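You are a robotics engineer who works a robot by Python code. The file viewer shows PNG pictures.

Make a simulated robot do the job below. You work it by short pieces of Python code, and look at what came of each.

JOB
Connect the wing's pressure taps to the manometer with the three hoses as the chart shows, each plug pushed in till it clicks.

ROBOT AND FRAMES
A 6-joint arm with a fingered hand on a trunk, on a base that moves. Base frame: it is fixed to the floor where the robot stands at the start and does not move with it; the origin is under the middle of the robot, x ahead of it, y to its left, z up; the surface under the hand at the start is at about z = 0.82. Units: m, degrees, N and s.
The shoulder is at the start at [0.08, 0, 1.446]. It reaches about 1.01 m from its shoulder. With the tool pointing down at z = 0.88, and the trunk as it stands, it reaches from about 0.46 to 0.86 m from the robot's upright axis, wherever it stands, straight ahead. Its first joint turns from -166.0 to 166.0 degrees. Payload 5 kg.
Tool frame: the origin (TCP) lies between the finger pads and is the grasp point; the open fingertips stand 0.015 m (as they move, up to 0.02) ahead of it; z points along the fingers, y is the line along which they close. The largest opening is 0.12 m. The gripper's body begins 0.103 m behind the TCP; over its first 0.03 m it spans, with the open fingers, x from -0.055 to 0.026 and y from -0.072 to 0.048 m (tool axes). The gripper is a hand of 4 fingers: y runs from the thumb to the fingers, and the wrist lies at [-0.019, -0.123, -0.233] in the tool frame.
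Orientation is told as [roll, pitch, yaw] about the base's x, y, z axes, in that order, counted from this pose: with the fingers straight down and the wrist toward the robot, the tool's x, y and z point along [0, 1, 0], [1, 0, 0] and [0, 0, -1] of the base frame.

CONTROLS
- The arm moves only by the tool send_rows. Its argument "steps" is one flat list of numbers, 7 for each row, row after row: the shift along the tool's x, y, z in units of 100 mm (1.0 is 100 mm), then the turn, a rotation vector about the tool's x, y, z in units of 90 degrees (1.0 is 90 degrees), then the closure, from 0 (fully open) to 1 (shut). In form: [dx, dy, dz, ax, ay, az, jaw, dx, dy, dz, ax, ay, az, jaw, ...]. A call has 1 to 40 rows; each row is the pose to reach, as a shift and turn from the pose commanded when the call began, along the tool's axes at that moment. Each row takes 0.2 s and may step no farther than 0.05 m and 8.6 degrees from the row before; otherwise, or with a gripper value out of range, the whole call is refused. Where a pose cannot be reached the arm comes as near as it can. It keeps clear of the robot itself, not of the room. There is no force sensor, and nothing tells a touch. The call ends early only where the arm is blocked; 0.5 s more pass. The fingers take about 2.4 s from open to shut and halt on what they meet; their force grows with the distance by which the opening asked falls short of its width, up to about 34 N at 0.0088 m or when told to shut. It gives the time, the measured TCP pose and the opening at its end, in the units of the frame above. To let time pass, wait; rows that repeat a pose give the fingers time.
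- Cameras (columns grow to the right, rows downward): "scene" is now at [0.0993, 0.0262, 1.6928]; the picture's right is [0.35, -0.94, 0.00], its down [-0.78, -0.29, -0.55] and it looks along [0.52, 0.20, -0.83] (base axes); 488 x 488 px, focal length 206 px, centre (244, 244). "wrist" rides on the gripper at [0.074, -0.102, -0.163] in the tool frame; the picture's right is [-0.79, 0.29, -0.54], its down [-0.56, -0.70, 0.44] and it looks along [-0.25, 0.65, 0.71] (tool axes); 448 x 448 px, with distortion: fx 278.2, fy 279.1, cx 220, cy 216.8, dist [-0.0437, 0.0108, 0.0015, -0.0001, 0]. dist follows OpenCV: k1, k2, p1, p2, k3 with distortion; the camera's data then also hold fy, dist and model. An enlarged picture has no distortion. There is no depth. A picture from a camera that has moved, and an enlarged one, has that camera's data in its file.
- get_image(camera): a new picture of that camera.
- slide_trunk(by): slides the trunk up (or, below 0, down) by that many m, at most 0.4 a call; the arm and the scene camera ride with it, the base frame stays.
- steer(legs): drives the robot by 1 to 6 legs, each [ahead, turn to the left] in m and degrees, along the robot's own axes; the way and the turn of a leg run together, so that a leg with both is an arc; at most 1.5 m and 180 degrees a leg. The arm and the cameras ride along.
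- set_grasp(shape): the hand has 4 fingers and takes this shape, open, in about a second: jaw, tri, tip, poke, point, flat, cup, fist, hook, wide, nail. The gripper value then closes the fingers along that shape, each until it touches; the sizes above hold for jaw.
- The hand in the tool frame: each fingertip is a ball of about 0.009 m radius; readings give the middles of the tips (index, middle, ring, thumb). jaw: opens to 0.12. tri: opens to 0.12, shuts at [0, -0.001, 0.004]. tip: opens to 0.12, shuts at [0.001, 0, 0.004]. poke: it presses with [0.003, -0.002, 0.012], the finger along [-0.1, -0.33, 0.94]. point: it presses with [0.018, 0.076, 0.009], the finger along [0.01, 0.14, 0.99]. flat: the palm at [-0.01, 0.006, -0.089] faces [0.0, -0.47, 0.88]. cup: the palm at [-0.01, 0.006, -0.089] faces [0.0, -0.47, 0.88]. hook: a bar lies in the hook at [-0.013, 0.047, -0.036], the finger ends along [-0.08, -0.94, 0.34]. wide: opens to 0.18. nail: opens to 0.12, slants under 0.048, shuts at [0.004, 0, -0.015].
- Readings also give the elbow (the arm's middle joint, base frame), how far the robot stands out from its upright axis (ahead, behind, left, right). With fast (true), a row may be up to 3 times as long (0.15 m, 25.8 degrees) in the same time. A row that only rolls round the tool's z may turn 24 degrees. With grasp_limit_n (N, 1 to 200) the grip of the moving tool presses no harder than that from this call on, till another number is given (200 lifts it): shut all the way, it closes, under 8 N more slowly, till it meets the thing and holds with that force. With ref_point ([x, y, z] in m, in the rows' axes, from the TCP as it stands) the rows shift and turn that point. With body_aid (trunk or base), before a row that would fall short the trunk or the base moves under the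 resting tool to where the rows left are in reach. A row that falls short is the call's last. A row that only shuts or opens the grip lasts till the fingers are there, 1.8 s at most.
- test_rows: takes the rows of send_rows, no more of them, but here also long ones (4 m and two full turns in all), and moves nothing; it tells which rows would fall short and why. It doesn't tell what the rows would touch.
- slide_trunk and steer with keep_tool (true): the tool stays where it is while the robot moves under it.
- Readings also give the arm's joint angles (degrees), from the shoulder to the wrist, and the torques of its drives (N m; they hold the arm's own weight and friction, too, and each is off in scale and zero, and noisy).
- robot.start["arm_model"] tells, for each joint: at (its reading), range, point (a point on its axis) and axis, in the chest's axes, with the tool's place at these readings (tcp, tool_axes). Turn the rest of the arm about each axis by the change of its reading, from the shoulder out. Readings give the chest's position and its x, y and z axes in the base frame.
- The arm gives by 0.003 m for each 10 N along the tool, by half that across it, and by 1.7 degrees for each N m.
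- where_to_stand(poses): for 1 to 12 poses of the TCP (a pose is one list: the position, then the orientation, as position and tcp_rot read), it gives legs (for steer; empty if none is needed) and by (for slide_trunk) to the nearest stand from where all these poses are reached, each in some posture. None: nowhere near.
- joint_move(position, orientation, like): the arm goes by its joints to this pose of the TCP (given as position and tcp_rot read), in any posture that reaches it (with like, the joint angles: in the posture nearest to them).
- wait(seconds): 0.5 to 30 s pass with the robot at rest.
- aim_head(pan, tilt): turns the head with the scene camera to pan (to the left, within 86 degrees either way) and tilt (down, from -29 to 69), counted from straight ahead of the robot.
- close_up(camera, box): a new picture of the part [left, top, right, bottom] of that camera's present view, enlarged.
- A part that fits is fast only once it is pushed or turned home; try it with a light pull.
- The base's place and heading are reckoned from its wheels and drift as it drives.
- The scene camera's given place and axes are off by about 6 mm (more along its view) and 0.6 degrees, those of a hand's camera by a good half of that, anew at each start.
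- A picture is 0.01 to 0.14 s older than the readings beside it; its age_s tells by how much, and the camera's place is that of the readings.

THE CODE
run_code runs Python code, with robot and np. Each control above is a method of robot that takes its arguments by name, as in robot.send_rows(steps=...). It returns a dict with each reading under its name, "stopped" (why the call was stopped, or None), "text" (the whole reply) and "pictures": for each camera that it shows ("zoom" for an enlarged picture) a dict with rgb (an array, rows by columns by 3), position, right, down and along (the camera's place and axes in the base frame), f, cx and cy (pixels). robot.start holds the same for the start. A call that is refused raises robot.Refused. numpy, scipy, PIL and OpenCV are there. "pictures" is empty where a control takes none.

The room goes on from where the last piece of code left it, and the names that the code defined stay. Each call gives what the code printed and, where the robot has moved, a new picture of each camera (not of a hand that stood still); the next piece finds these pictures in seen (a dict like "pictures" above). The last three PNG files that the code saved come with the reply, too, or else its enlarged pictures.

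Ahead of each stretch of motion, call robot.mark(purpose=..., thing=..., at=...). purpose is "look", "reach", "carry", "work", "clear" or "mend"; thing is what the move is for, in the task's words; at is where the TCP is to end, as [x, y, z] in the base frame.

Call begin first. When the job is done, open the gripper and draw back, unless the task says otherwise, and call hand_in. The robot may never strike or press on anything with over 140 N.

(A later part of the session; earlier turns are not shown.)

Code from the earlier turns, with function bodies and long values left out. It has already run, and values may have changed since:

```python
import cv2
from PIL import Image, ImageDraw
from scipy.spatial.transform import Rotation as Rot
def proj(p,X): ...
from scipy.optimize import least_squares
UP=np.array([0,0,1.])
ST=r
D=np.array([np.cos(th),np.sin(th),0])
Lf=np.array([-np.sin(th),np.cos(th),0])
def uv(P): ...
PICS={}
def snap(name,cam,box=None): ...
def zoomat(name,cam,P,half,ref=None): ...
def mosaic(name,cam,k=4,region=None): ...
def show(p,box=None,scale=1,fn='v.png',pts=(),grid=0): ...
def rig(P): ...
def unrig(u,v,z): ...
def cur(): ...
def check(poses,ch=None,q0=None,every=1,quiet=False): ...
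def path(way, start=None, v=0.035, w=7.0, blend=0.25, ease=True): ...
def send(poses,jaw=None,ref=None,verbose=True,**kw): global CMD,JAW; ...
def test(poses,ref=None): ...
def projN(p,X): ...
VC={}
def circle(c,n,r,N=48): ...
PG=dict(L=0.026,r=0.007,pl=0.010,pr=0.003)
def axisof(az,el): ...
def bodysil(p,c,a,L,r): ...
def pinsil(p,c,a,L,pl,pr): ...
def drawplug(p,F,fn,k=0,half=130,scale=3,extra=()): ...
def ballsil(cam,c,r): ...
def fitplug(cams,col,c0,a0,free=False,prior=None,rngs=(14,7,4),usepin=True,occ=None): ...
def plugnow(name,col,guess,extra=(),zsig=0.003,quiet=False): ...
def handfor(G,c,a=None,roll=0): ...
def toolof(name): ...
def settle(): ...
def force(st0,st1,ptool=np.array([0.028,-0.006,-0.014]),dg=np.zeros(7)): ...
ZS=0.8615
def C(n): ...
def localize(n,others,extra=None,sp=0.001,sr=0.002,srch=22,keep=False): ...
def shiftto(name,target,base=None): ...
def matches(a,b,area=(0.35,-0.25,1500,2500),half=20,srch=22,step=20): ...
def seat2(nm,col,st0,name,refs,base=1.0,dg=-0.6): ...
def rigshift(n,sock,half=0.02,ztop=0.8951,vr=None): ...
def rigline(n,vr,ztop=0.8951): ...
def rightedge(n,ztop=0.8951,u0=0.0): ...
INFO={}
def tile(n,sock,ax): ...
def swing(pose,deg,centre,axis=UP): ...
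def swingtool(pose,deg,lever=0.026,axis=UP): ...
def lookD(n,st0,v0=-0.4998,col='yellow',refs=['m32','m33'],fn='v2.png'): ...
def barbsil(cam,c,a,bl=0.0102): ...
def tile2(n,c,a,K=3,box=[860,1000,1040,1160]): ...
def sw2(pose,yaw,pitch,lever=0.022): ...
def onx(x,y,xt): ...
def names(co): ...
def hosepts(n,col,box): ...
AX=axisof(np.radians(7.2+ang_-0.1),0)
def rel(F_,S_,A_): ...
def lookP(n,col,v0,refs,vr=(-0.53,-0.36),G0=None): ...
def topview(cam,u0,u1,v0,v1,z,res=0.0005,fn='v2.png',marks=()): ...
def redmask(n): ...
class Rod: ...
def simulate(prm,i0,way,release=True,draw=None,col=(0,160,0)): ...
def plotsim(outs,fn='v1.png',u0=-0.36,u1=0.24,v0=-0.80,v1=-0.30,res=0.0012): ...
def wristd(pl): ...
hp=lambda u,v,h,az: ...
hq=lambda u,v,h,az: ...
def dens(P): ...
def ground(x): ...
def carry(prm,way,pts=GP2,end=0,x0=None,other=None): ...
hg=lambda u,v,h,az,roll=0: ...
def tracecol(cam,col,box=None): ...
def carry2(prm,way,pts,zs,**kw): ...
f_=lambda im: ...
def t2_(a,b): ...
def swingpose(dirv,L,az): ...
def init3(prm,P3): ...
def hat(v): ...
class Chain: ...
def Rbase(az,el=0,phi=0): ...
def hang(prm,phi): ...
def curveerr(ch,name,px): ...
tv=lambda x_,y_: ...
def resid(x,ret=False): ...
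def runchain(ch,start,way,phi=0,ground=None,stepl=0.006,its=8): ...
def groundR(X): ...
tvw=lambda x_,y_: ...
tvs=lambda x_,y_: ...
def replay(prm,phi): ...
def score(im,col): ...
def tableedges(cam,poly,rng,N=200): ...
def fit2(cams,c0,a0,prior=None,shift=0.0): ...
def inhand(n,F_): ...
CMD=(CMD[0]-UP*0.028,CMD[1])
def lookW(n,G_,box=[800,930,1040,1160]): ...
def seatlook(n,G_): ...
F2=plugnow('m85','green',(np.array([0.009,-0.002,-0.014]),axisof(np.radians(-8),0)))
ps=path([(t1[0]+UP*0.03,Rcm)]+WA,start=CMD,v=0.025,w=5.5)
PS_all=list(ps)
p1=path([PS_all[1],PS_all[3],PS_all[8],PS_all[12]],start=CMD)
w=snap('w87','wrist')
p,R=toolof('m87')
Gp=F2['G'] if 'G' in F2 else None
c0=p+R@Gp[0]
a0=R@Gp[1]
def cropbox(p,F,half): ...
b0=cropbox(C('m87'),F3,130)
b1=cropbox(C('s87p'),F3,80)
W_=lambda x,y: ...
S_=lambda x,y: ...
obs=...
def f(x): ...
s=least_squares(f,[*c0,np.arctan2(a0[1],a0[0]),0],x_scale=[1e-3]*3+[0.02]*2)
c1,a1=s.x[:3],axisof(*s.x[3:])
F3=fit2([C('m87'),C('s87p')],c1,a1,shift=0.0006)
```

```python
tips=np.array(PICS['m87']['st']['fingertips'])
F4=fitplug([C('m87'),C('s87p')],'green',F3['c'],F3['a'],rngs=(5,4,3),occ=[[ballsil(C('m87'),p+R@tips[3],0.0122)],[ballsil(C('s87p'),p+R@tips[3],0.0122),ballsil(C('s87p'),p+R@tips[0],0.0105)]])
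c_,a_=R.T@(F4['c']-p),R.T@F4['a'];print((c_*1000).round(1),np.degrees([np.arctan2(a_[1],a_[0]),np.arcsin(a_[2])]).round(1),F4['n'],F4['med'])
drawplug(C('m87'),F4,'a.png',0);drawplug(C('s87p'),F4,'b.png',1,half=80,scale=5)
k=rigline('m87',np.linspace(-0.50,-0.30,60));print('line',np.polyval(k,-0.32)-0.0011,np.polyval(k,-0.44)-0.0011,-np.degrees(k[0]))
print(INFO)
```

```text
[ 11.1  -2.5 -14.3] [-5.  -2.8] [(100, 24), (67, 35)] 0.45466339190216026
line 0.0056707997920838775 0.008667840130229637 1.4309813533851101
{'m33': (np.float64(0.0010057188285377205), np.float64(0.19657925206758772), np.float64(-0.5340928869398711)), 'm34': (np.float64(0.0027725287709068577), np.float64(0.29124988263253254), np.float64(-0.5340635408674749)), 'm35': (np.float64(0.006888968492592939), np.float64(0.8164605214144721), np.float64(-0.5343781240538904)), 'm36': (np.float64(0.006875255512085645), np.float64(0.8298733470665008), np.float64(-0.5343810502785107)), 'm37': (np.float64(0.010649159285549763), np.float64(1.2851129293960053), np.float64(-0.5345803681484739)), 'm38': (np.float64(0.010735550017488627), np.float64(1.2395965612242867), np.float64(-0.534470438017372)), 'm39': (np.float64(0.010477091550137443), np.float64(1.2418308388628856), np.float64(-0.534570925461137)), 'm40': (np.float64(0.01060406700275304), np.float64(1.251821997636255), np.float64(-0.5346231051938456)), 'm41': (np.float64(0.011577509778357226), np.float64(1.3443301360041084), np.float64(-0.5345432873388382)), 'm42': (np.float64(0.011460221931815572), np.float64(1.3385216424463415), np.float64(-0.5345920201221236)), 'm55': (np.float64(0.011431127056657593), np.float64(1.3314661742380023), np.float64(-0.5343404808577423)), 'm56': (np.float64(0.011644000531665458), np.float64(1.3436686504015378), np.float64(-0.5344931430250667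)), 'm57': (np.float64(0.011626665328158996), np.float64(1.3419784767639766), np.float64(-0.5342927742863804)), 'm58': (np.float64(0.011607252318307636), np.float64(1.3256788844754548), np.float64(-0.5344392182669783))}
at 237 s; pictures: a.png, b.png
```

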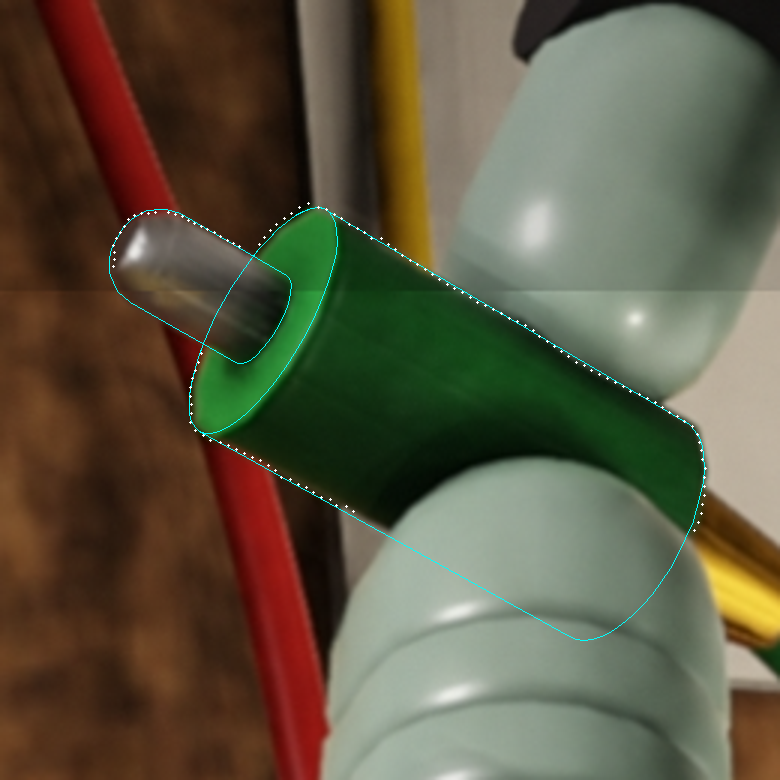

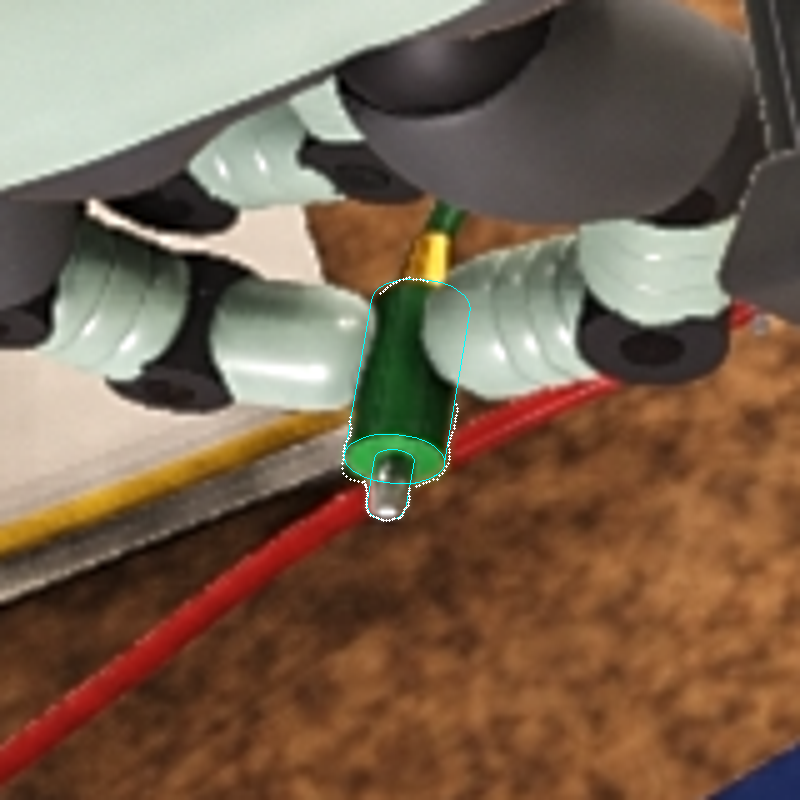

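```python
GA=(np.array([0.0107,-0.0021,-0.0138]),axisof(np.radians(-6),np.radians(-3.5)))
SA=unrig(0.0058,-0.3204,ZS);print(AX, np.degrees(np.arctan2(AX[1],AX[0])))
aim=axisof(np.radians(8.46-1),np.radians(2))
tip=SA-AX*0.011
pre=handfor(GA,tip-aim*0.0222,aim,0)
print(rig(pre[0]),np.degrees(np.arctan2(pre[1][:,0]@Lf,pre[1][:,0]@D)),pre[1][:,2])
above=(pre[0]+UP*0.03-AX*0.008,pre[1])
way=[hg(-0.052,-0.265,0.095,-17),above,pre]
p2=path(way,start=CMD,v=0.03);print(len(p2),test(p2,CMD));check(p2,every=1)
for p_,R_ in p2: print((rig(p_)*1000).round(0), round(np.degrees(np.arctan2(R_[:,0]@Lf,R_[:,0]@D)),1))
```

```text
[0.9891 0.1472 0.    ] 8.462568973832223
[-0.0391 -0.3217  0.8472] -5.739999999950297 [-0.0609 -0.0048 -1.0003]
8 every row is in reach
{'err': np.float64(0.0), 'arm_rig': np.float64(0.131), 'arm_chart': np.float64(0.124), 'cam_chart': np.float64(0.206), 'cam_rig': np.float64(0.073), 'hand_chart': np.float64(0.049)} q end [-24.  19.   0.  74.  37. -89. -87.] elbow 74.0 86.0 J5 94.0 J6 87.0
[ -69. -214.  912.] -33.5
[ -66. -230.  909.] -28.0
[ -63. -249.  905.] -21.6
[ -59. -269.  899.] -15.7
[ -53. -294.  889.] -11.0
[ -48. -318.  878.] -6.5
[ -42. -322.  858.] -5.7
[ -39. -322.  847.] -5.7
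at 237 s; pictures: scene, wrist
```

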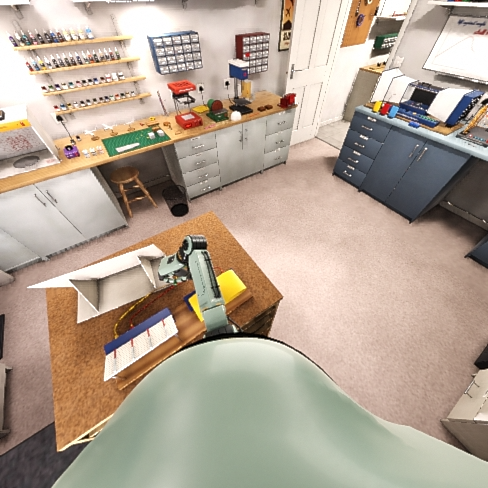

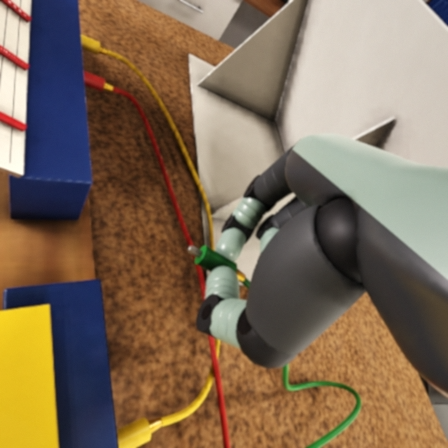

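```python
def handfor2(G,c,a):
    y=np.cross(-UP,a);y/=np.linalg.norm(y);Rb=np.column_stack([a,y,np.cross(a,y)])
    ax=np.cross(G[1],[1,0,0]);Rg_=Rot.from_rotvec(ax/(np.linalg.norm(ax)+1e-12)*np.arccos(np.clip(G[1][0],-1,1))).as_matrix()
    R=Rb@Rg_;return np.array(c)-R@G[0],R
aim=axisof(np.radians(8.46-0.5),np.radians(1.5))
pre=handfor2(GA,tip-aim*0.0222,aim);print(pre[1],np.linalg.det(pre[1]))
above=(pre[0]+UP*0.03-AX*0.008,pre[1])
p2=path([hg(-0.052,-0.265,0.095,-17),above,pre],start=CMD,v=0.026);t_=test(p2,CMD);print(len(p2),t_)
assert t_=='every row is in reach'
robot.mark(purpose='carry',thing='second green plug to manometer port A',at=[float(x) for x in pre[0]])
send(p2,ref=CMD)
REFM=['m5','m31','m32','m33','m44','m53','m54','m87']
settle();mosaic('m88','wrist',4,[0,0,448,448]);localize('m88',REFM)
p,R=toolof('m88');c0=p+R@GA[0];a0=R@GA[1]
sz=zoomat('s88p','scene',c0,41);VC['s88p']=VC['s87p'].copy()
localize('s88p',REFM+['m88'],sp=0.006,sr=0.01,keep=True)
show(PICS['m88'],scale=0.55,fn='c.png');show(PICS['s88p'],scale=2,fn='b.png')
```

```text
[[ 0.9988  0.0343 -0.035 ]
 [ 0.0343 -0.9994 -0.0017]
 [-0.035   0.0005 -0.9994]] 0.9999999999999999
8 every row is in reach
t 239.3 stopped None pos [0.7244 0.2618 0.8494] rot [-1.8, -0.5, -88.0] err mm [-1.4  2.1  1.9] deg [-0.47 -0.22  0.03] gap 0.0059 chest z 1.4701
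  q [-23.4, 20.1, 0.0, 73.2, 37.4, -89.9, -87.4] tau [-0.42, 20.56, 0.43, 7.72, 1.94, -0.06, 0.01] tips [0.0067, 0.009, -0.0144] [0.0036, -0.0155, -0.0169] {"joints allow a turn about the tool's z of": [240.0, -90.0]}
m88 400 corr mm [ 0.36 -0.75 -0.8 ] deg [-0.077  0.008  0.034] rms 0.44
s88p 400 corr mm [-2.2   1.04 -1.39] deg [-0.448  0.383 -0.103] rms 0.49
at 239 s; pictures: scene, wrist, c.png, b.png
```

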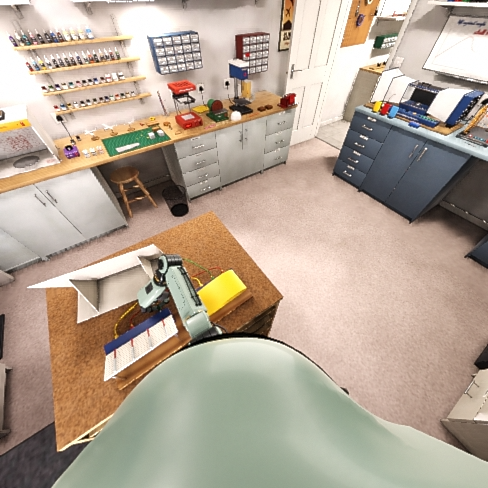

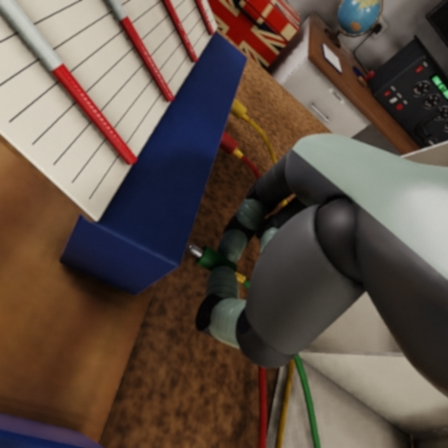

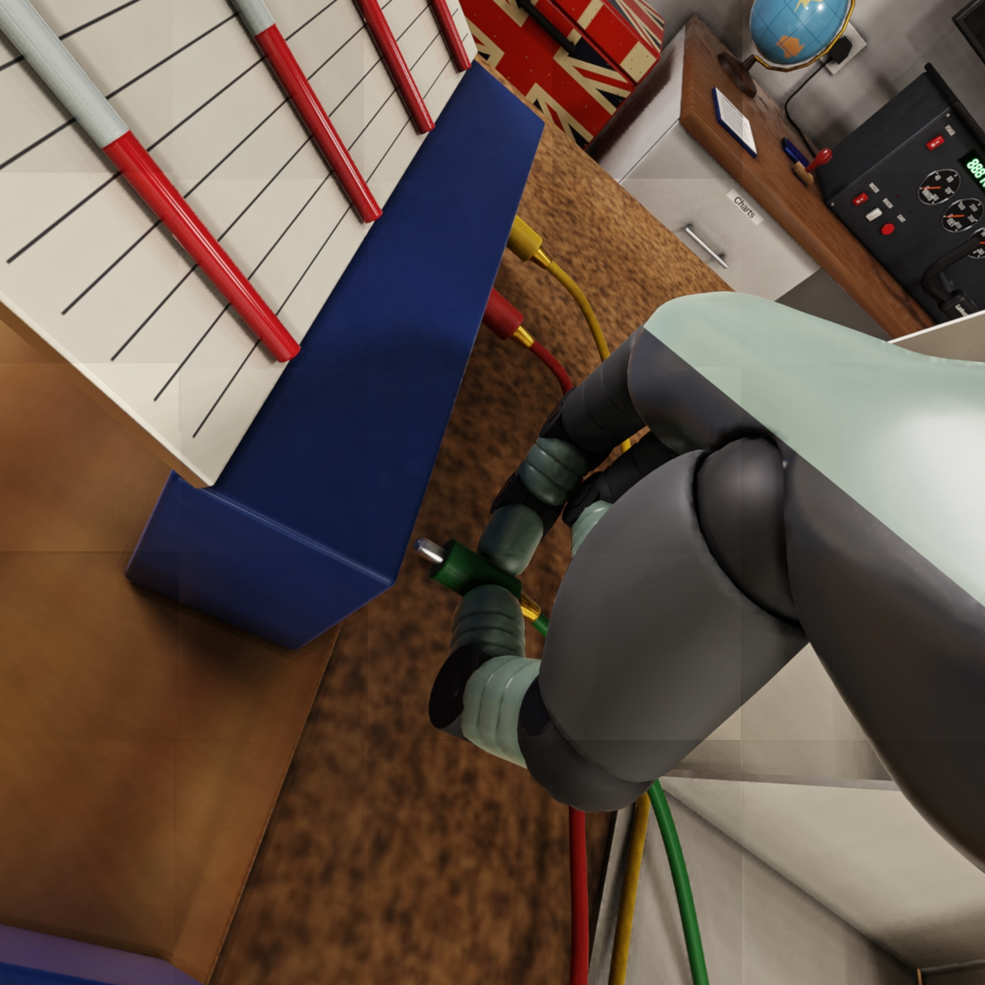

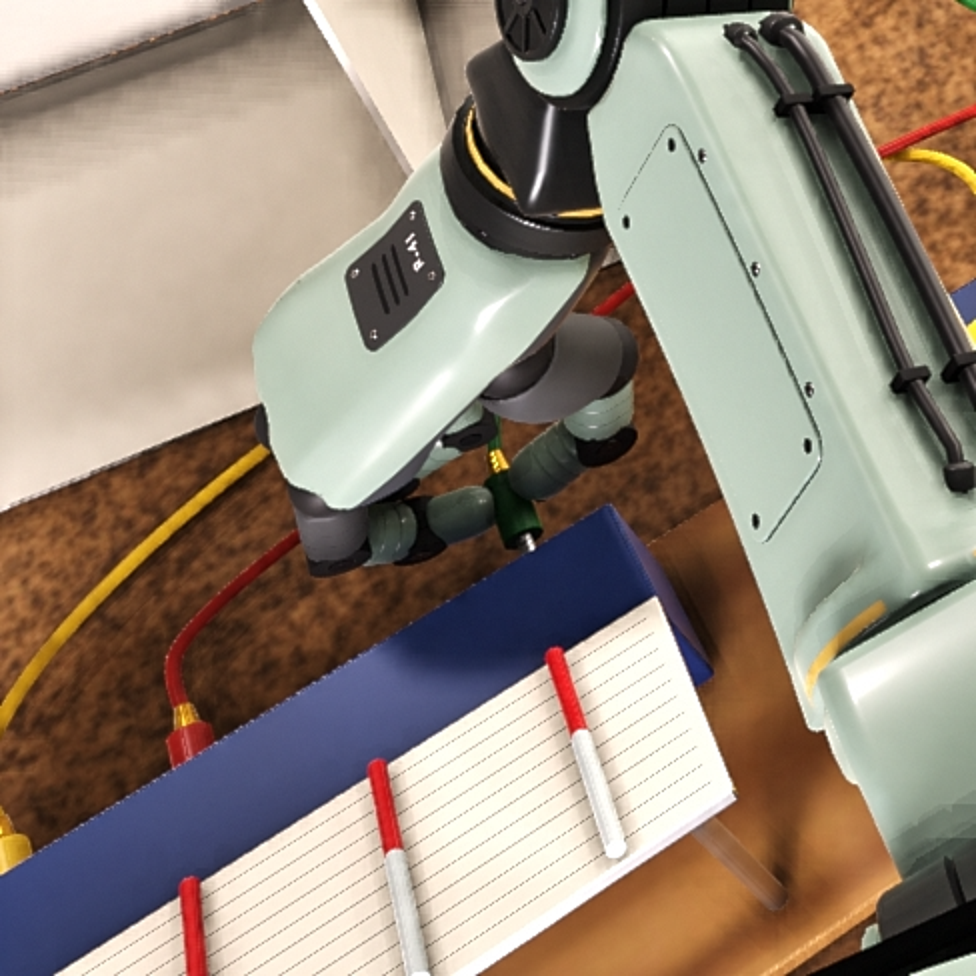

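```python
tips=np.array(PICS['m88']['st']['fingertips'])
def gfit(n,sn,c0,a0):
    p,R=toolof(n);tips=np.array(PICS[n]['st']['fingertips'])
    Fa=fit2([C(n),C(sn)],c0,a0,shift=0.0006);inhand(n,Fa)
    Fb=fitplug([C(n),C(sn)],'green',c0,a0,rngs=(6,4,3),occ=[[ballsil(C(n),p+R@tips[3],0.0122)],[ballsil(C(sn),p+R@tips[3],0.0122),ballsil(C(sn),p+R@tips[0],0.0105)]])
    c_,a_=R.T@(Fb['c']-p),R.T@Fb['a'];Fb['G']=(c_,a_);print('fitplug',(c_*1000).round(1),np.degrees([np.arctan2(a_[1],a_[0]),np.arcsin(a_[2])]).round(1),Fb['n'],round(Fb['med'],2))
    return Fa,Fb
Fa,Fb=gfit('m88','s88p',c0,a0)
Fc=plugnow('m88','green',GA)
def portA(n):
    k=rigline(n,np.linspace(-0.50,-0.295,70));u=np.polyval(k,-0.5);ang=-np.degrees(k[0]);ve=rightedge(n,u0=u)-np.radians(ang)*0.0125
    # left edge of the box top
    cam=C(n);im=cv2.GaussianBlur(cam['rgb'].astype('f4'),(0,0),0.8)
    S_=unrig(np.polyval(k,-0.32)-0.0011,-0.32+ve-INFO['m33'][2],ZS)
    print('port',(rig(S_)*1000).round(2),'ang',round(ang,2),'right edge',round(ve*1000,2));return S_,k
S88,k88=portA('m88')
for F_ in (Fa,Fb,Fc): rel(F_,SA,AX)
drawplug(C('m88'),Fa,'a.png',0);drawplug(C('s88p'),Fa,'b.png',1,half=60,scale=6)
cam=C('m88');pts=[projN(cam,unrig(np.polyval(k88,v),v,0.8951))[0] for v in (-0.2862,-0.32,-0.38)]+[projN(cam,unrig(np.polyval(k88,-0.2862)+du,-0.2862+du*0.023,0.8951))[0] for du in (0.01,0.02,0.03)]
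show(cam,box=[300,700,900,1200],scale=1.7,fn='c.png',pts=pts)
```

```text
tool mm [ 10.9  -2.  -14.1] yaw/pitch [-1.3  0.7] [(82, 21), (73, 4)] 0.16 bias px [-0.37 -0.23] shift [ 0.   0.2 -0. ] sd [0.4 0.7 1.1] [1.5 2.1]
fitplug [ 10.3  -1.8 -13.6] [-5.8 -7.2] [(74, 17), (61, 5)] 0.42
plug rig mm [ -29.8 -319.3  860.8] az/el [-6.6 -4.6] | tool mm [ 10.6  -1.9 -13.6] yaw/pitch [1.4 2.7] [(75, 39)] 0.45 [25.7   6.93  9.3   2.62]
port [   6.01 -319.95  861.5 ] ang 1.34 right edge -534.04
tip rel port (along,left,up) mm [-13.1  -0.   -1.2] az/el [-5.1 -2.5]
tip rel port (along,left,up) mm [-13.7   1.6   1.3] az/el [-0.6  5.3]
tip rel port (along,left,up) mm [-13.6  -1.1  -2.5] az/el [-7.9 -4.6]
at 239 s; pictures: a.png, b.png, c.png
```

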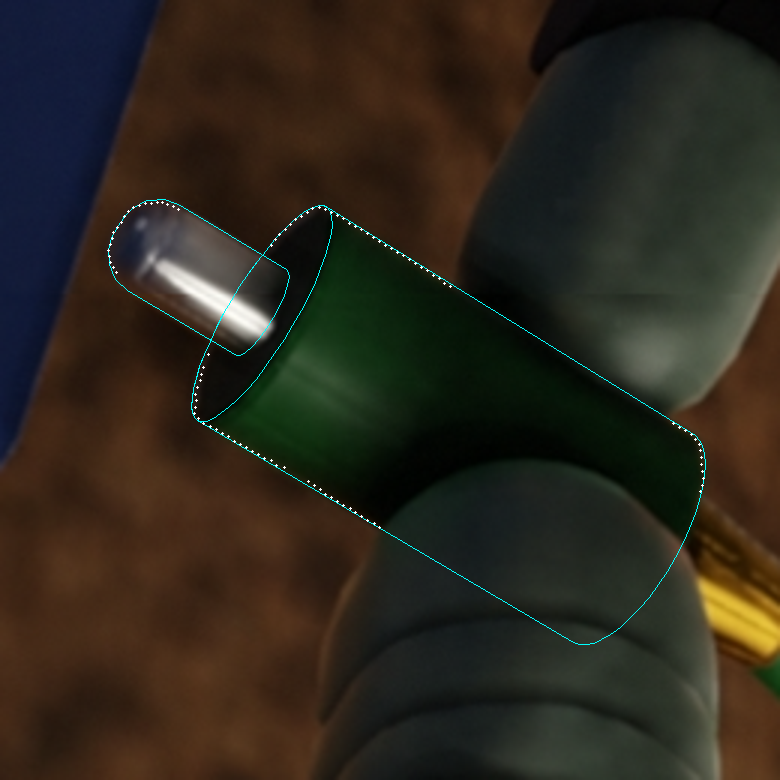

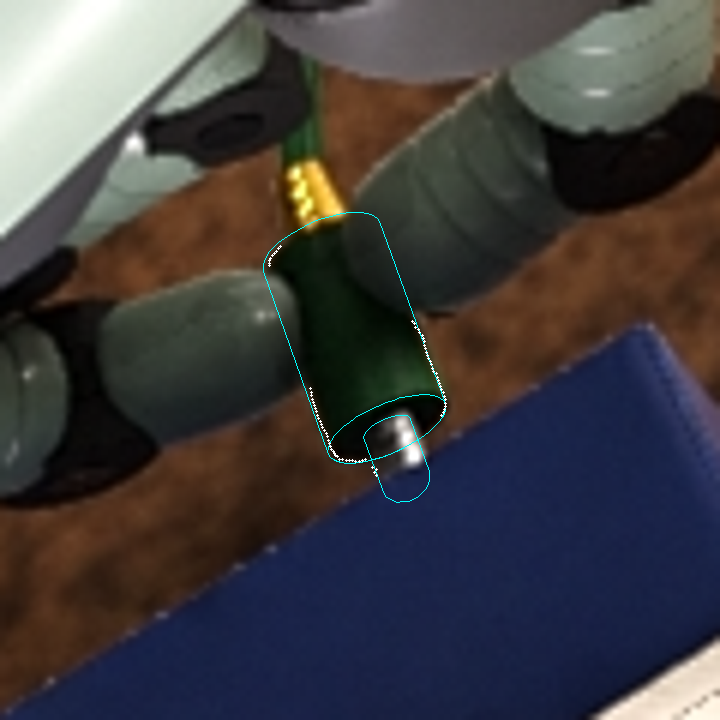

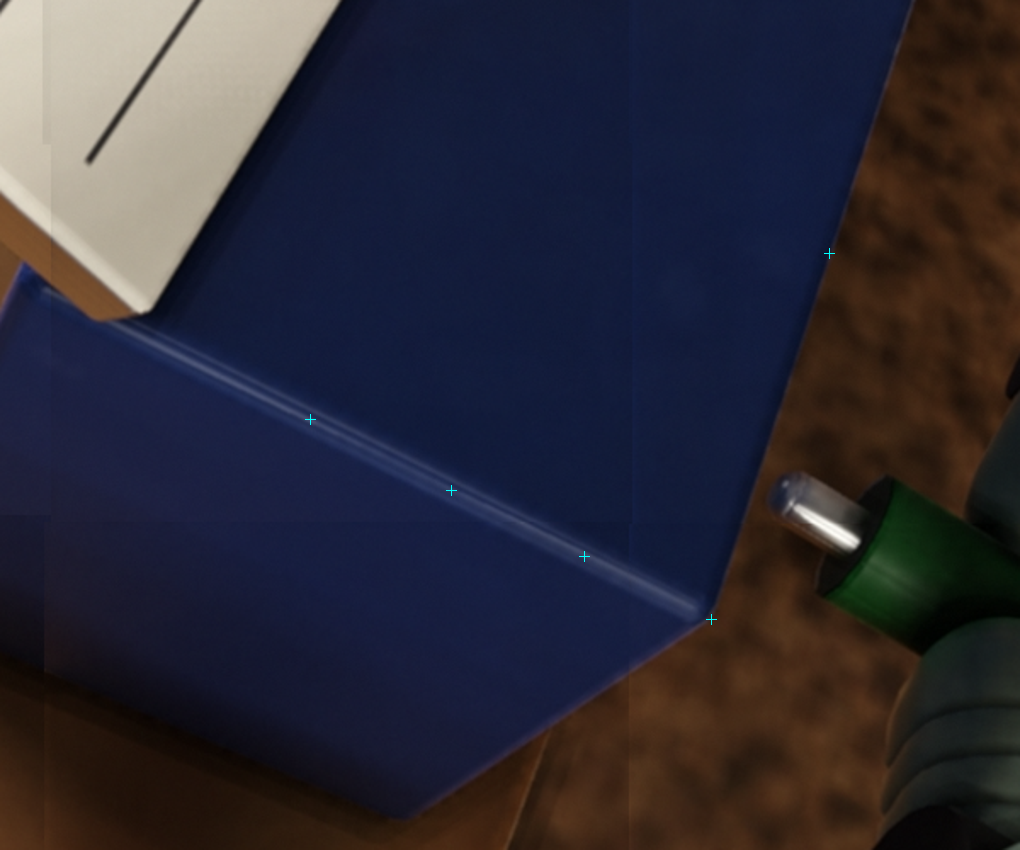

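```python
def tileat(n,F_,half,K,gam=0.6):
    c=projN(C(n),F_['c']-F_['a']*0.003)[0];box=[int(c[0]-half),int(c[1]-half),int(c[0]+half),int(c[1]+half)]
    cam=C(n);im=(255*np.clip(cam['rgb'][box[1]:box[3],box[0]:box[2]]/170.,0,1)**gam).astype('u1')
    I=Image.fromarray(im).resize((2*half*K,)*2,Image.BICUBIC);d=ImageDraw.Draw(I)
    for poly in [bodysil(cam,F_['c'],F_['a'],PG['L'],0.0068),barbsil(cam,F_['c'],F_['a']),pinsil(cam,F_['c'],F_['a'],PG['L'],PG['pl'],PG['pr']),projN(cam,circle(F_['c']+F_['a']*PG['L']/2,F_['a'],0.0068))[0]]:
        d.line([tuple(q) for q in (np.vstack([poly,poly[:1]])-box[:2]+.5)*K-.5],fill=(0,255,255))
    return np.array(I)
Image.fromarray(np.hstack([tileat('m88',Fa,150,3),tileat('s88p',Fa,45,10)])).save('a.png')
Image.fromarray(np.hstack([tileat('m88',Fb,150,3),tileat('s88p',Fb,45,10)])).save('b.png')
```

```text
at 239 s; pictures: a.png, b.png
```

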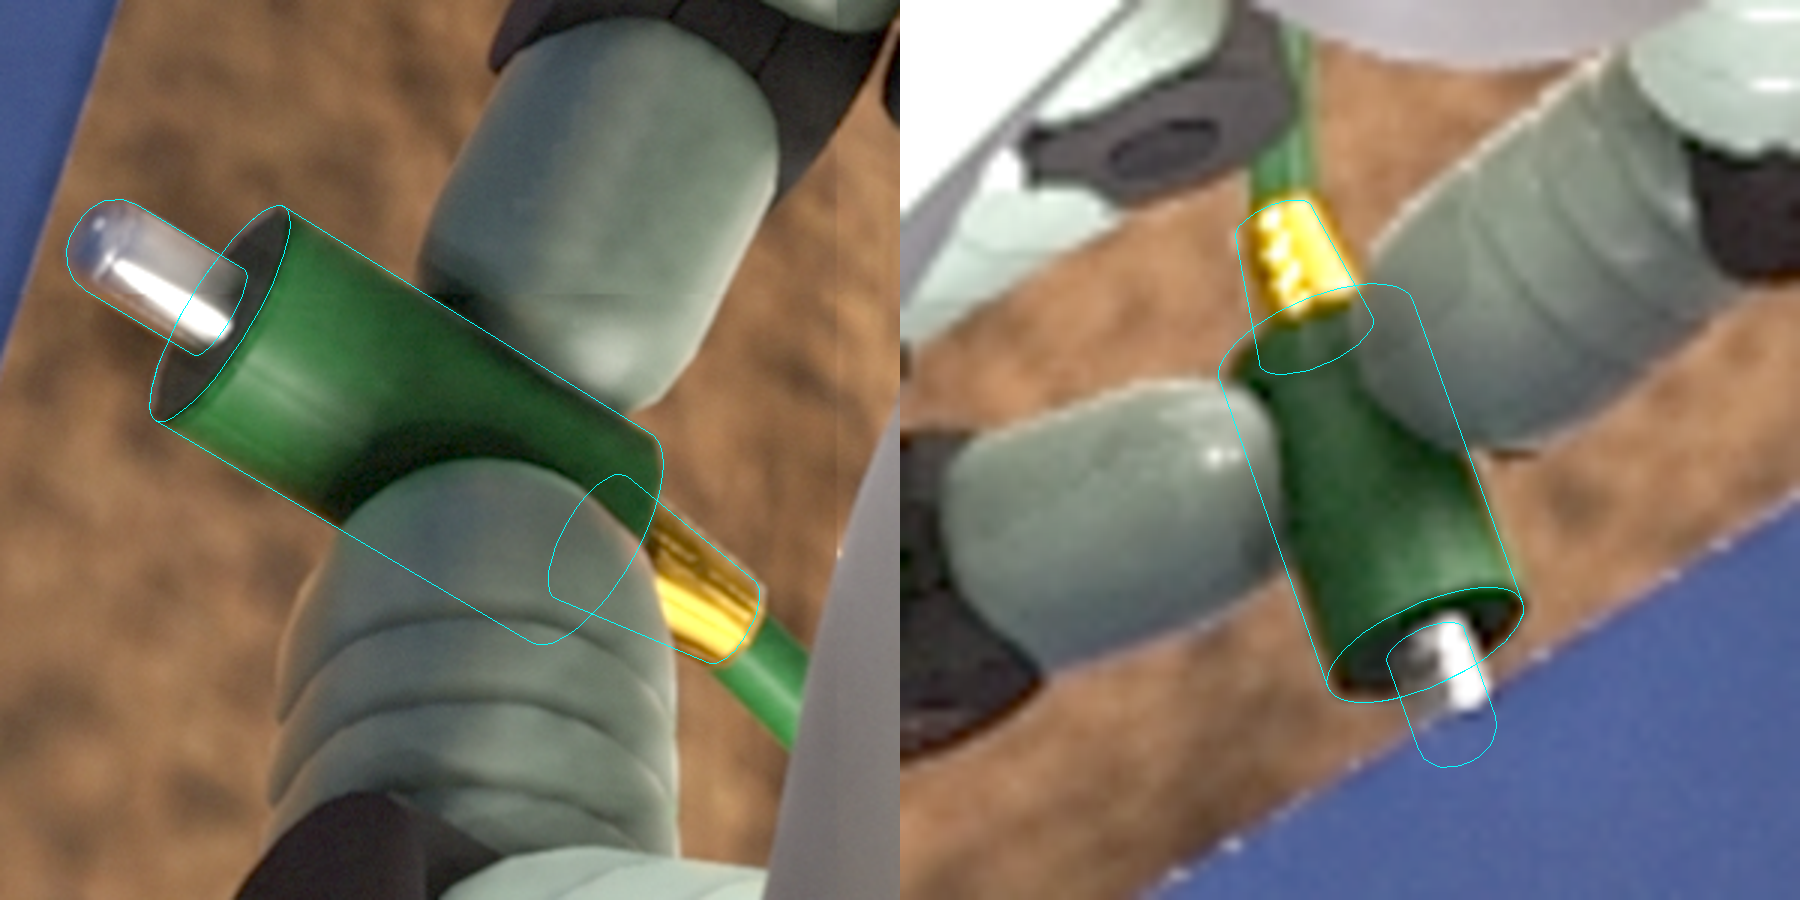

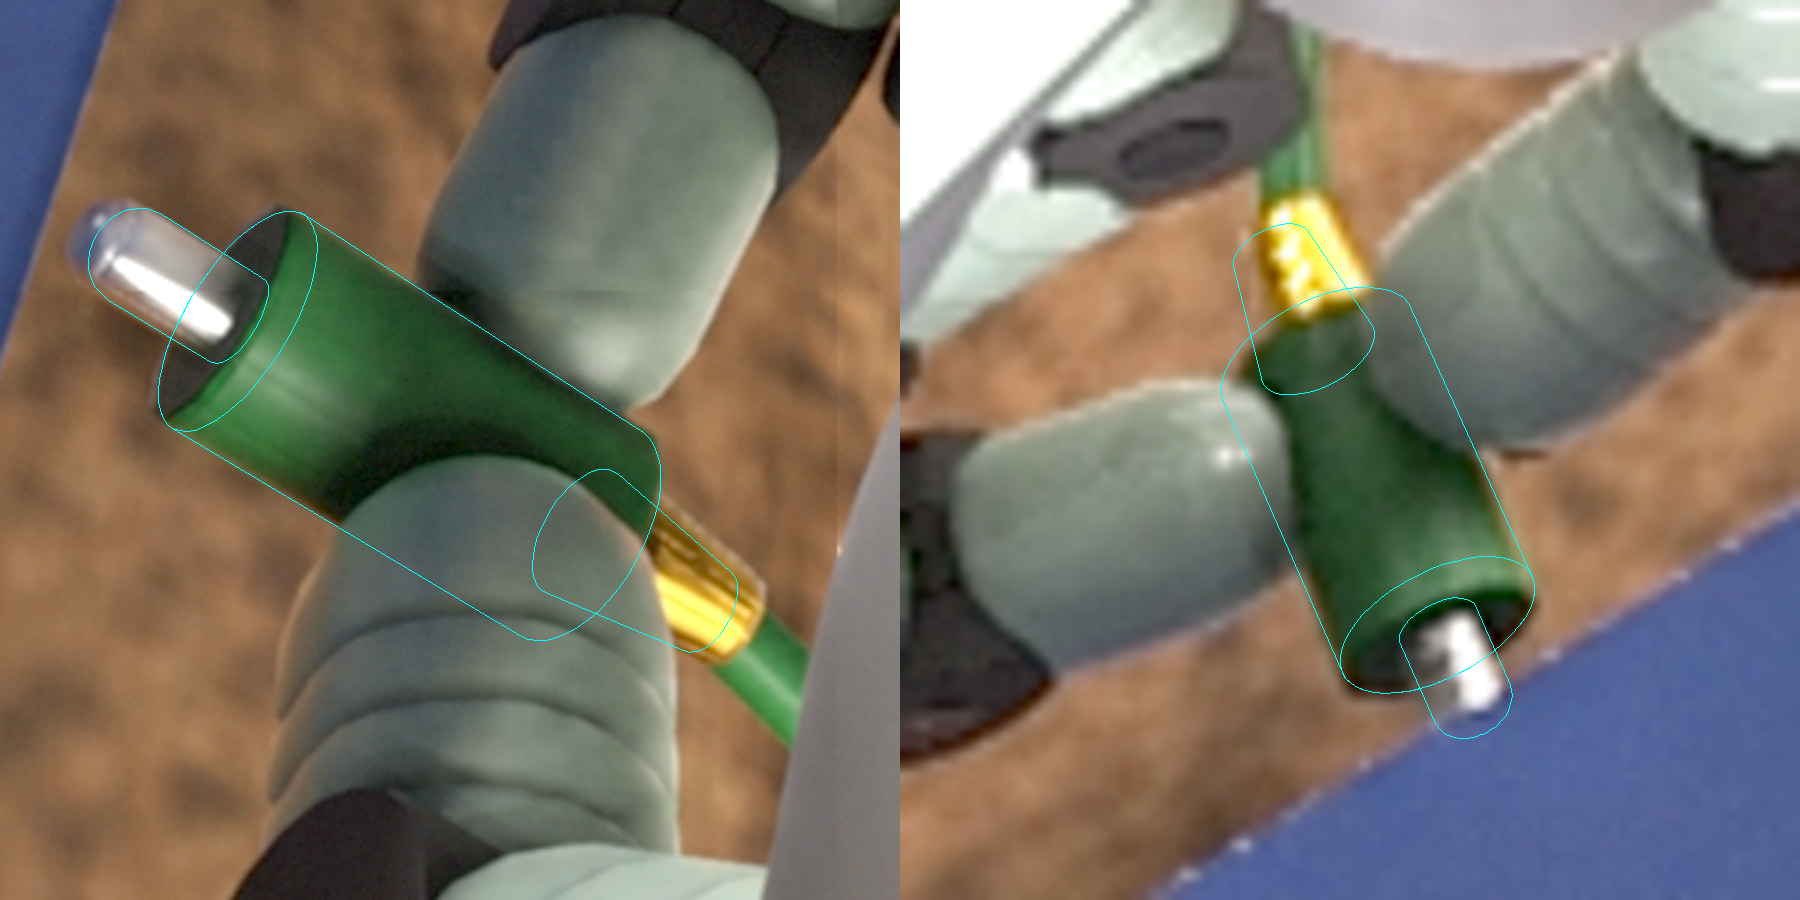

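```python
SA=unrig(0.0059,-0.3202,ZS)
GA=(Fa['G'][0],Fa['G'][1])
aim=axisof(np.radians(8.46-1),np.radians(1.0))
tip=SA-AX*0.006
tgt=handfor2(GA,tip-aim*0.0222,aim)
# part of the present offset is the arm's lag from the last move, so use most of it only
pv,Rv=toolof('m88');print('offset view-cmd mm',((pv-CMD[0])*1000).round(1),'reading-cmd',((cur()[0]-CMD[0])*1000).round(1))
cm=shiftto('m88',tgt)
print('move',((rig(cm[0])-rig(CMD[0]))*1000).round(1),np.degrees(Rot.from_matrix(cm[1]@CMD[1].T).as_rotvec()).round(1))
robot.mark(purpose='work',thing='push the green plug into port A',at=[float(x) for x in cm[0]+AX*0.016])
p3=path([cm],start=CMD,v=0.004,w=2.0,ease=False);print(len(p3))
send(p3,ref=CMD)
def lookA(n,G=None):
    global GA
    G=G or GA
    settle();mosaic(n,'wrist',4,[60,0,330,448]);localize(n,REFM+['m88'])
    p,R=toolof(n);c0=p+R@G[0];a0=R@G[1];sn=n.replace('m','s')+'p'
    snap(sn,'scene',SBOX);VC[sn]=VC['s88p'].copy();localize(sn,REFM+['m88'],sp=0.006,sr=0.01,keep=True)
    F_=fit2([C(n),C(sn)],c0,a0,shift=0.0006);inhand(n,F_);S_,k_=portA(n);rel(F_,SA,AX);print('tool rig',(rig(p)*1000).round(1))
    Image.fromarray(np.hstack([tileat(n,F_,150,3),tileat(sn,F_,45,10)])).save('a.png');return F_
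ref_=snap('_tmp','scene');cc=np.round(proj(ref_,c0));SBOX=[cc[0]-41,cc[1]-41,cc[0]+41,cc[1]+41]
F5=lookA('m89')
```

```text
offset view-cmd mm [-2.4  1.4  0. ] reading-cmd [-1.4  2.1  1.9]
move [ 8.1 -1.9 -0.9] [ 0.8 -3.5  4.1]
3
t 240.3 stopped None pos [0.7323 0.2601 0.8479] rot [1.8, 0.2, -83.7] err mm [-1.8  1.3  1.3] deg [-0.27 -0.32  0.19] gap 0.0059 chest z 1.4701
  q [-24.1, 22.6, 0.0, 69.3, 36.8, -93.9, -89.1] tau [-0.65, 22.35, 0.25, 6.77, 1.88, -0.27, -0.1] tips [0.0067, 0.009, -0.0144] [0.0036, -0.0155, -0.0169] {"joints allow a turn about the tool's z of": [240.0, -70.0]}
m89 400 corr mm [ 0.46 -1.59 -1.1 ] deg [0.025 0.058 0.002] rms 0.53
s89p 354 corr mm [-2.    1.41 -1.75] deg [-0.462  0.4   -0.089] rms 0.53
tool mm [ 10.9  -2.  -14. ] yaw/pitch [-1.9 -0.9] [(79, 4), (38, 0)] 0.2 bias px [-0.27 -0.11] shift [ 0.   0.1 -0.1] sd [0.4 0.8 1.2] [3.4 4.8]
port [   6.01 -320.05  861.5 ] ang 1.33 right edge -534.14
tip rel port (along,left,up) mm [-5.2 -0.2  0.4] az/el [-0.1  2.6]
tool rig [ -32.  -322.7  846.5]
at 240 s; pictures: scene, wrist, a.png
```

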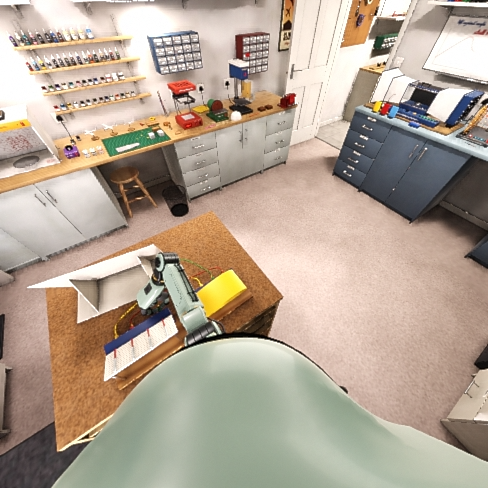

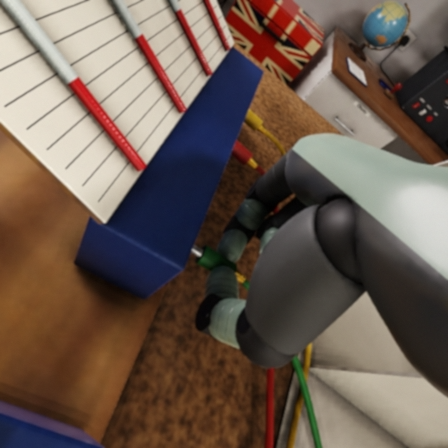

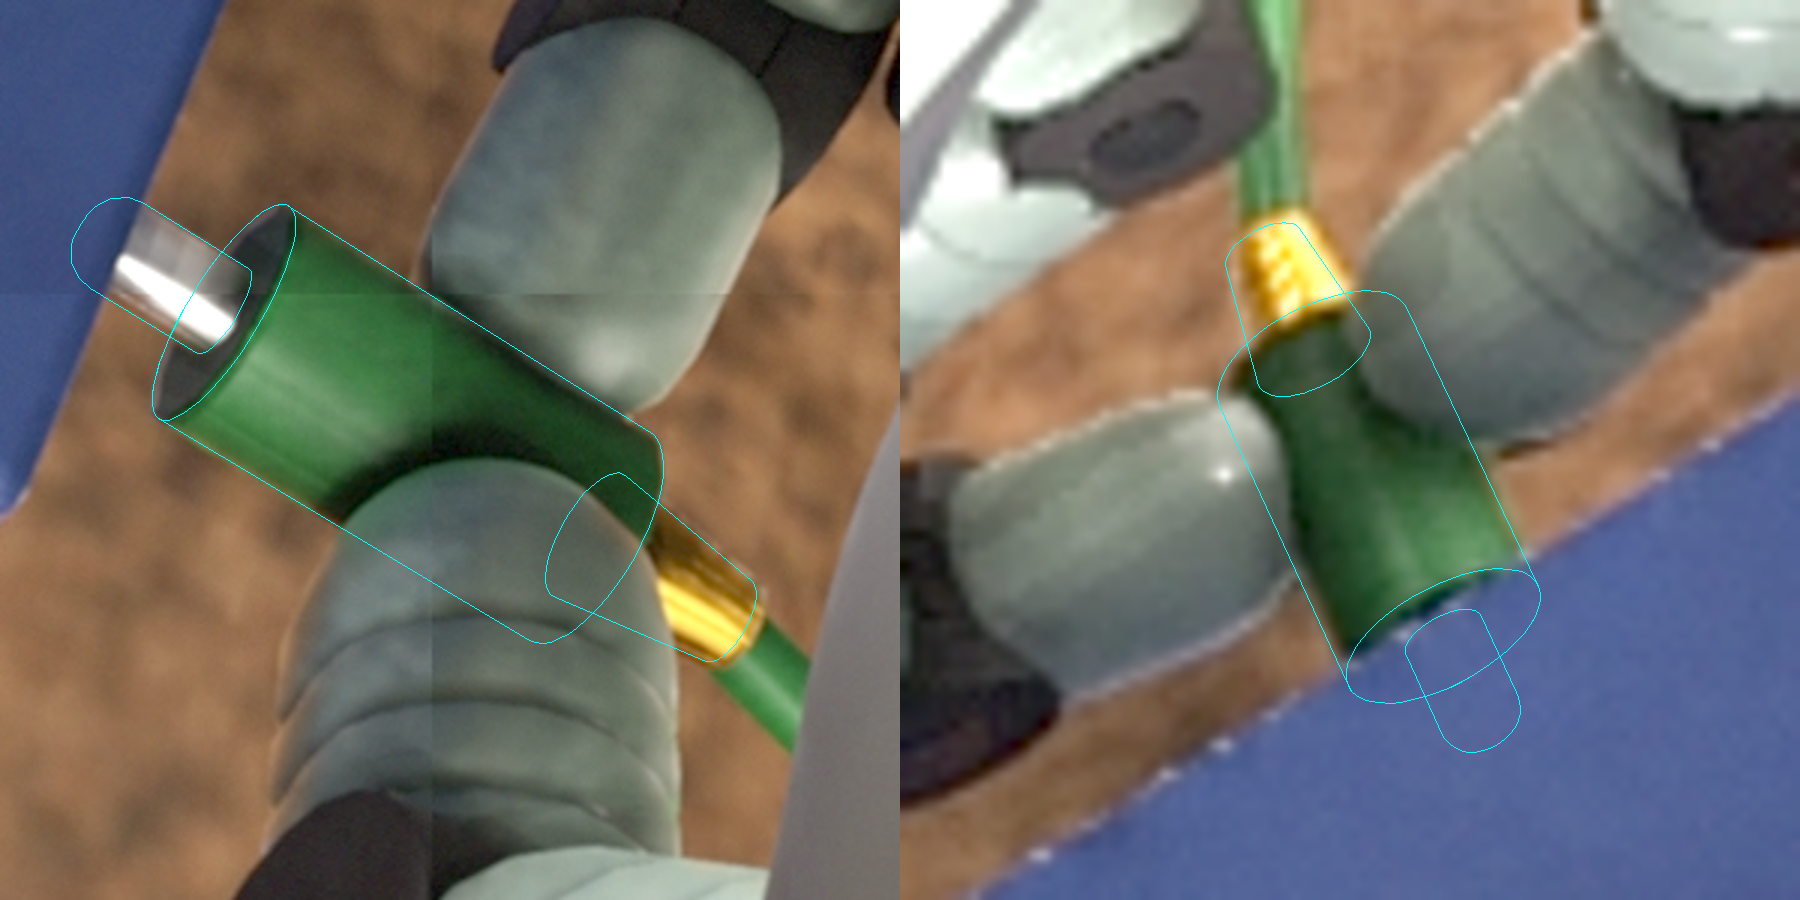

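```python
st0=dict(ST)
LX=np.array([-AX[1],AX[0],0])
cm=(CMD[0]+AX*0.0098+LX*0.0002,CMD[1])
send(path([cm],start=CMD,v=0.0035,ease=False),ref=CMD)
F6=lookA('m90');force(st0,PICS['m90']['st'],dg=np.array([0,-0.4,0,0,0,0,0]))
p,R=toolof('m90');rel(dict(c=p+R@GA[0],a=R@GA[1]),SA,AX)
```

```text
t 241.2 stopped None pos [0.7402 0.2608 0.846 ] rot [1.6, 0.2, -83.8] err mm [-3.6  0.3 -0.6] deg [-0.29 -0.12  0.09] gap 0.0059 chest z 1.4696
  q [-23.9, 21.1, 0.0, 71.7, 36.8, -94.4, -88.7] tau [-1.0, 19.33, 0.81, 6.97, 1.64, -0.93, 0.13] tips [0.0067, 0.009, -0.0144] [0.0036, -0.0155, -0.0169] {"joints allow a turn about the tool's z of": [240.0, -90.0]}
m90 400 corr mm [-0.68 -0.66 -0.75] deg [ 0.016  0.065 -0.005] rms 0.48
s90p 359 corr mm [-2.49  1.15 -1.45] deg [-0.458  0.37  -0.098] rms 0.51
tool mm [  9.4  -0.1 -11.5] yaw/pitch [-2.1 -2.4] [(39, 0), (2, 0)] 0.2 bias px [-0.04  0.02] shift [-0.  0.  0.] sd [1.4 2.2 3.2] [ 9.6 13.2]
port [   6.15 -320.09  861.5 ] ang 1.31 right edge -534.19
tip rel port (along,left,up) mm [ 1.2 -1.6 -1.6] az/el [-0.1  3.9]
tool rig [ -24.1 -322.2  846.7]
force on hand u,v,z [-3.  -0.3 -0.2] resid [-0.21 -0.93  0.85 -0.19  0.08  0.13]
tip rel port (along,left,up) mm [ 2.7 -0.1 -0.1] az/el [-0.9  0.9]
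at 241 s; pictures: scene, wrist, a.png
```

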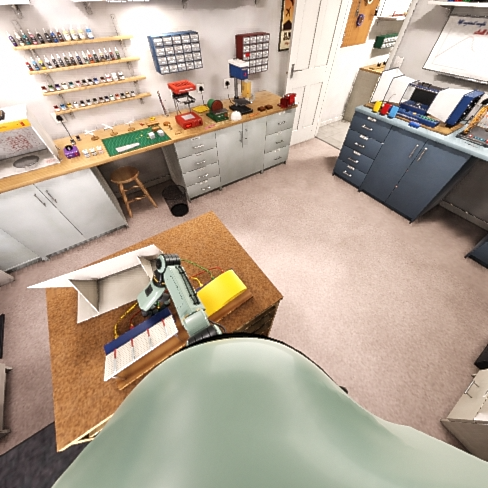

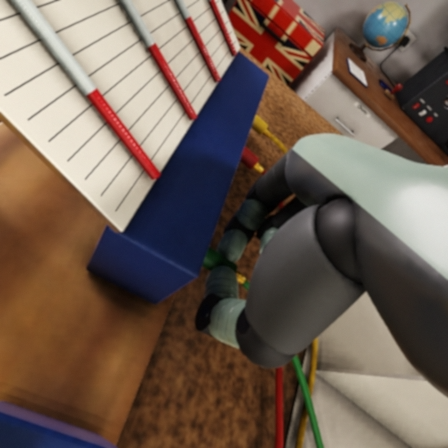

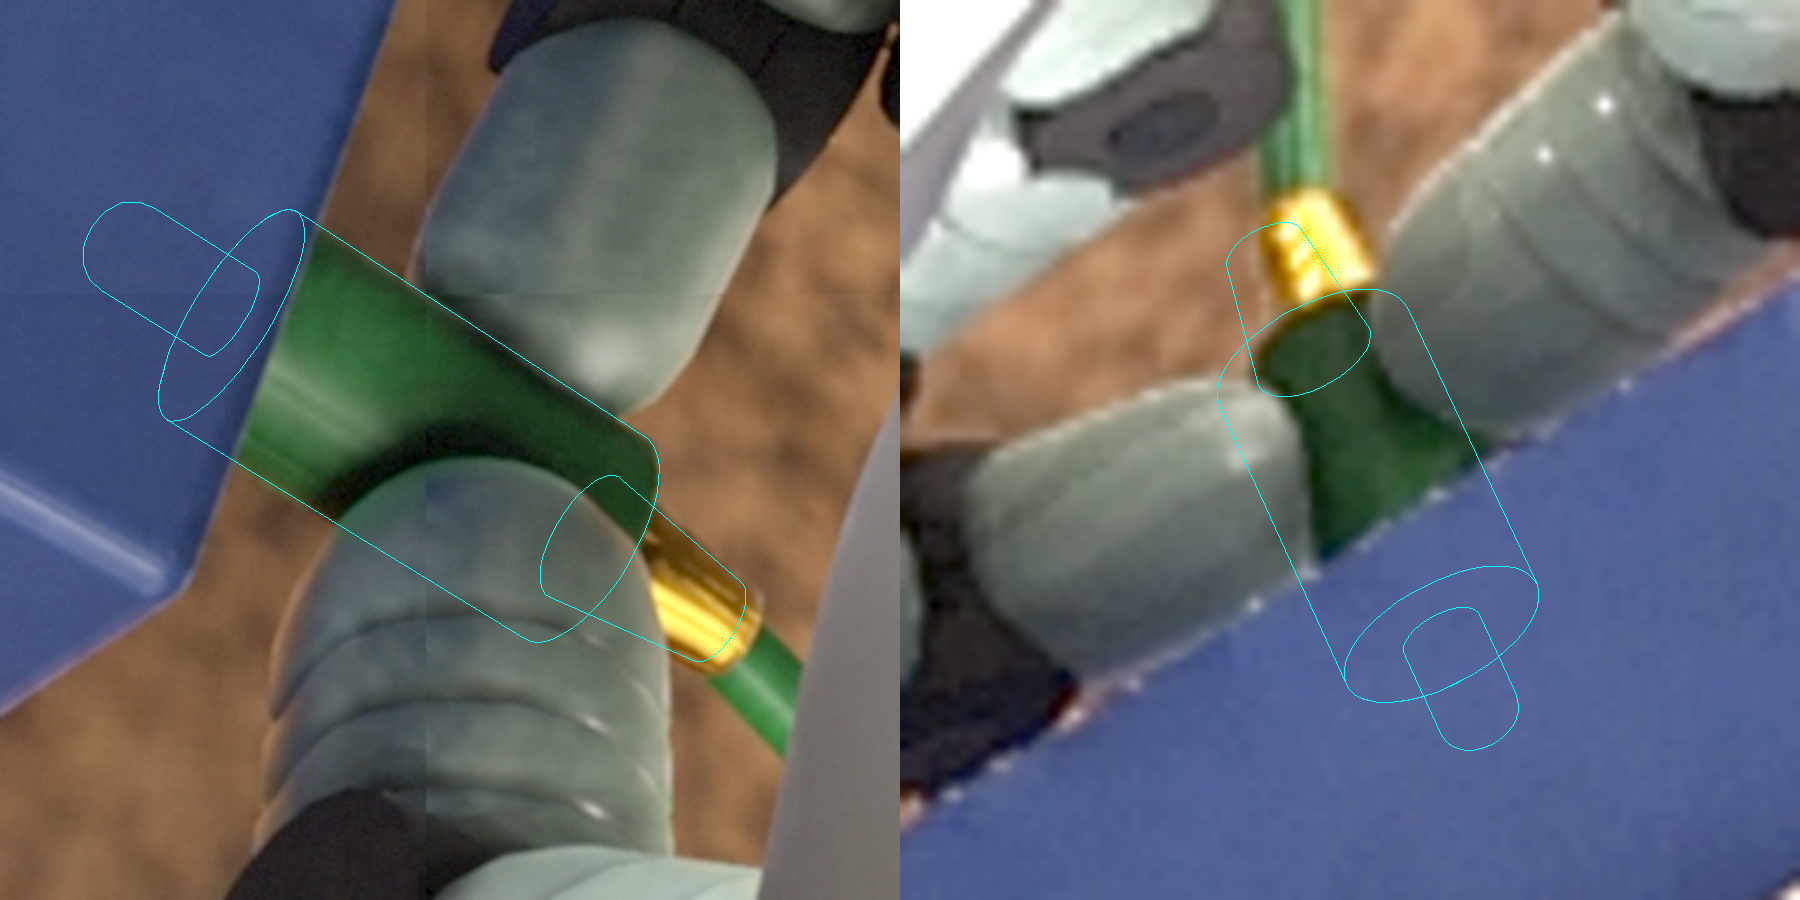

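```python
def rigidF(n,G=None):
    G=G or GA;p,R=toolof(n);return dict(c=p+R@G[0],a=R@G[1])
box=[800,950,1060,1200]
Image.fromarray(np.hstack([tile2(n,rigidF(n)['c'],rigidF(n)['a'],K=3,box=box) for n in ['m89','m90']])).save('a.png')
Image.fromarray(np.hstack([tileat(n.replace('m','s')+'p',rigidF(n),45,9) for n in ['m89','m90']])).save('b.png')
```

```text
at 241 s; pictures: a.png, b.png
```

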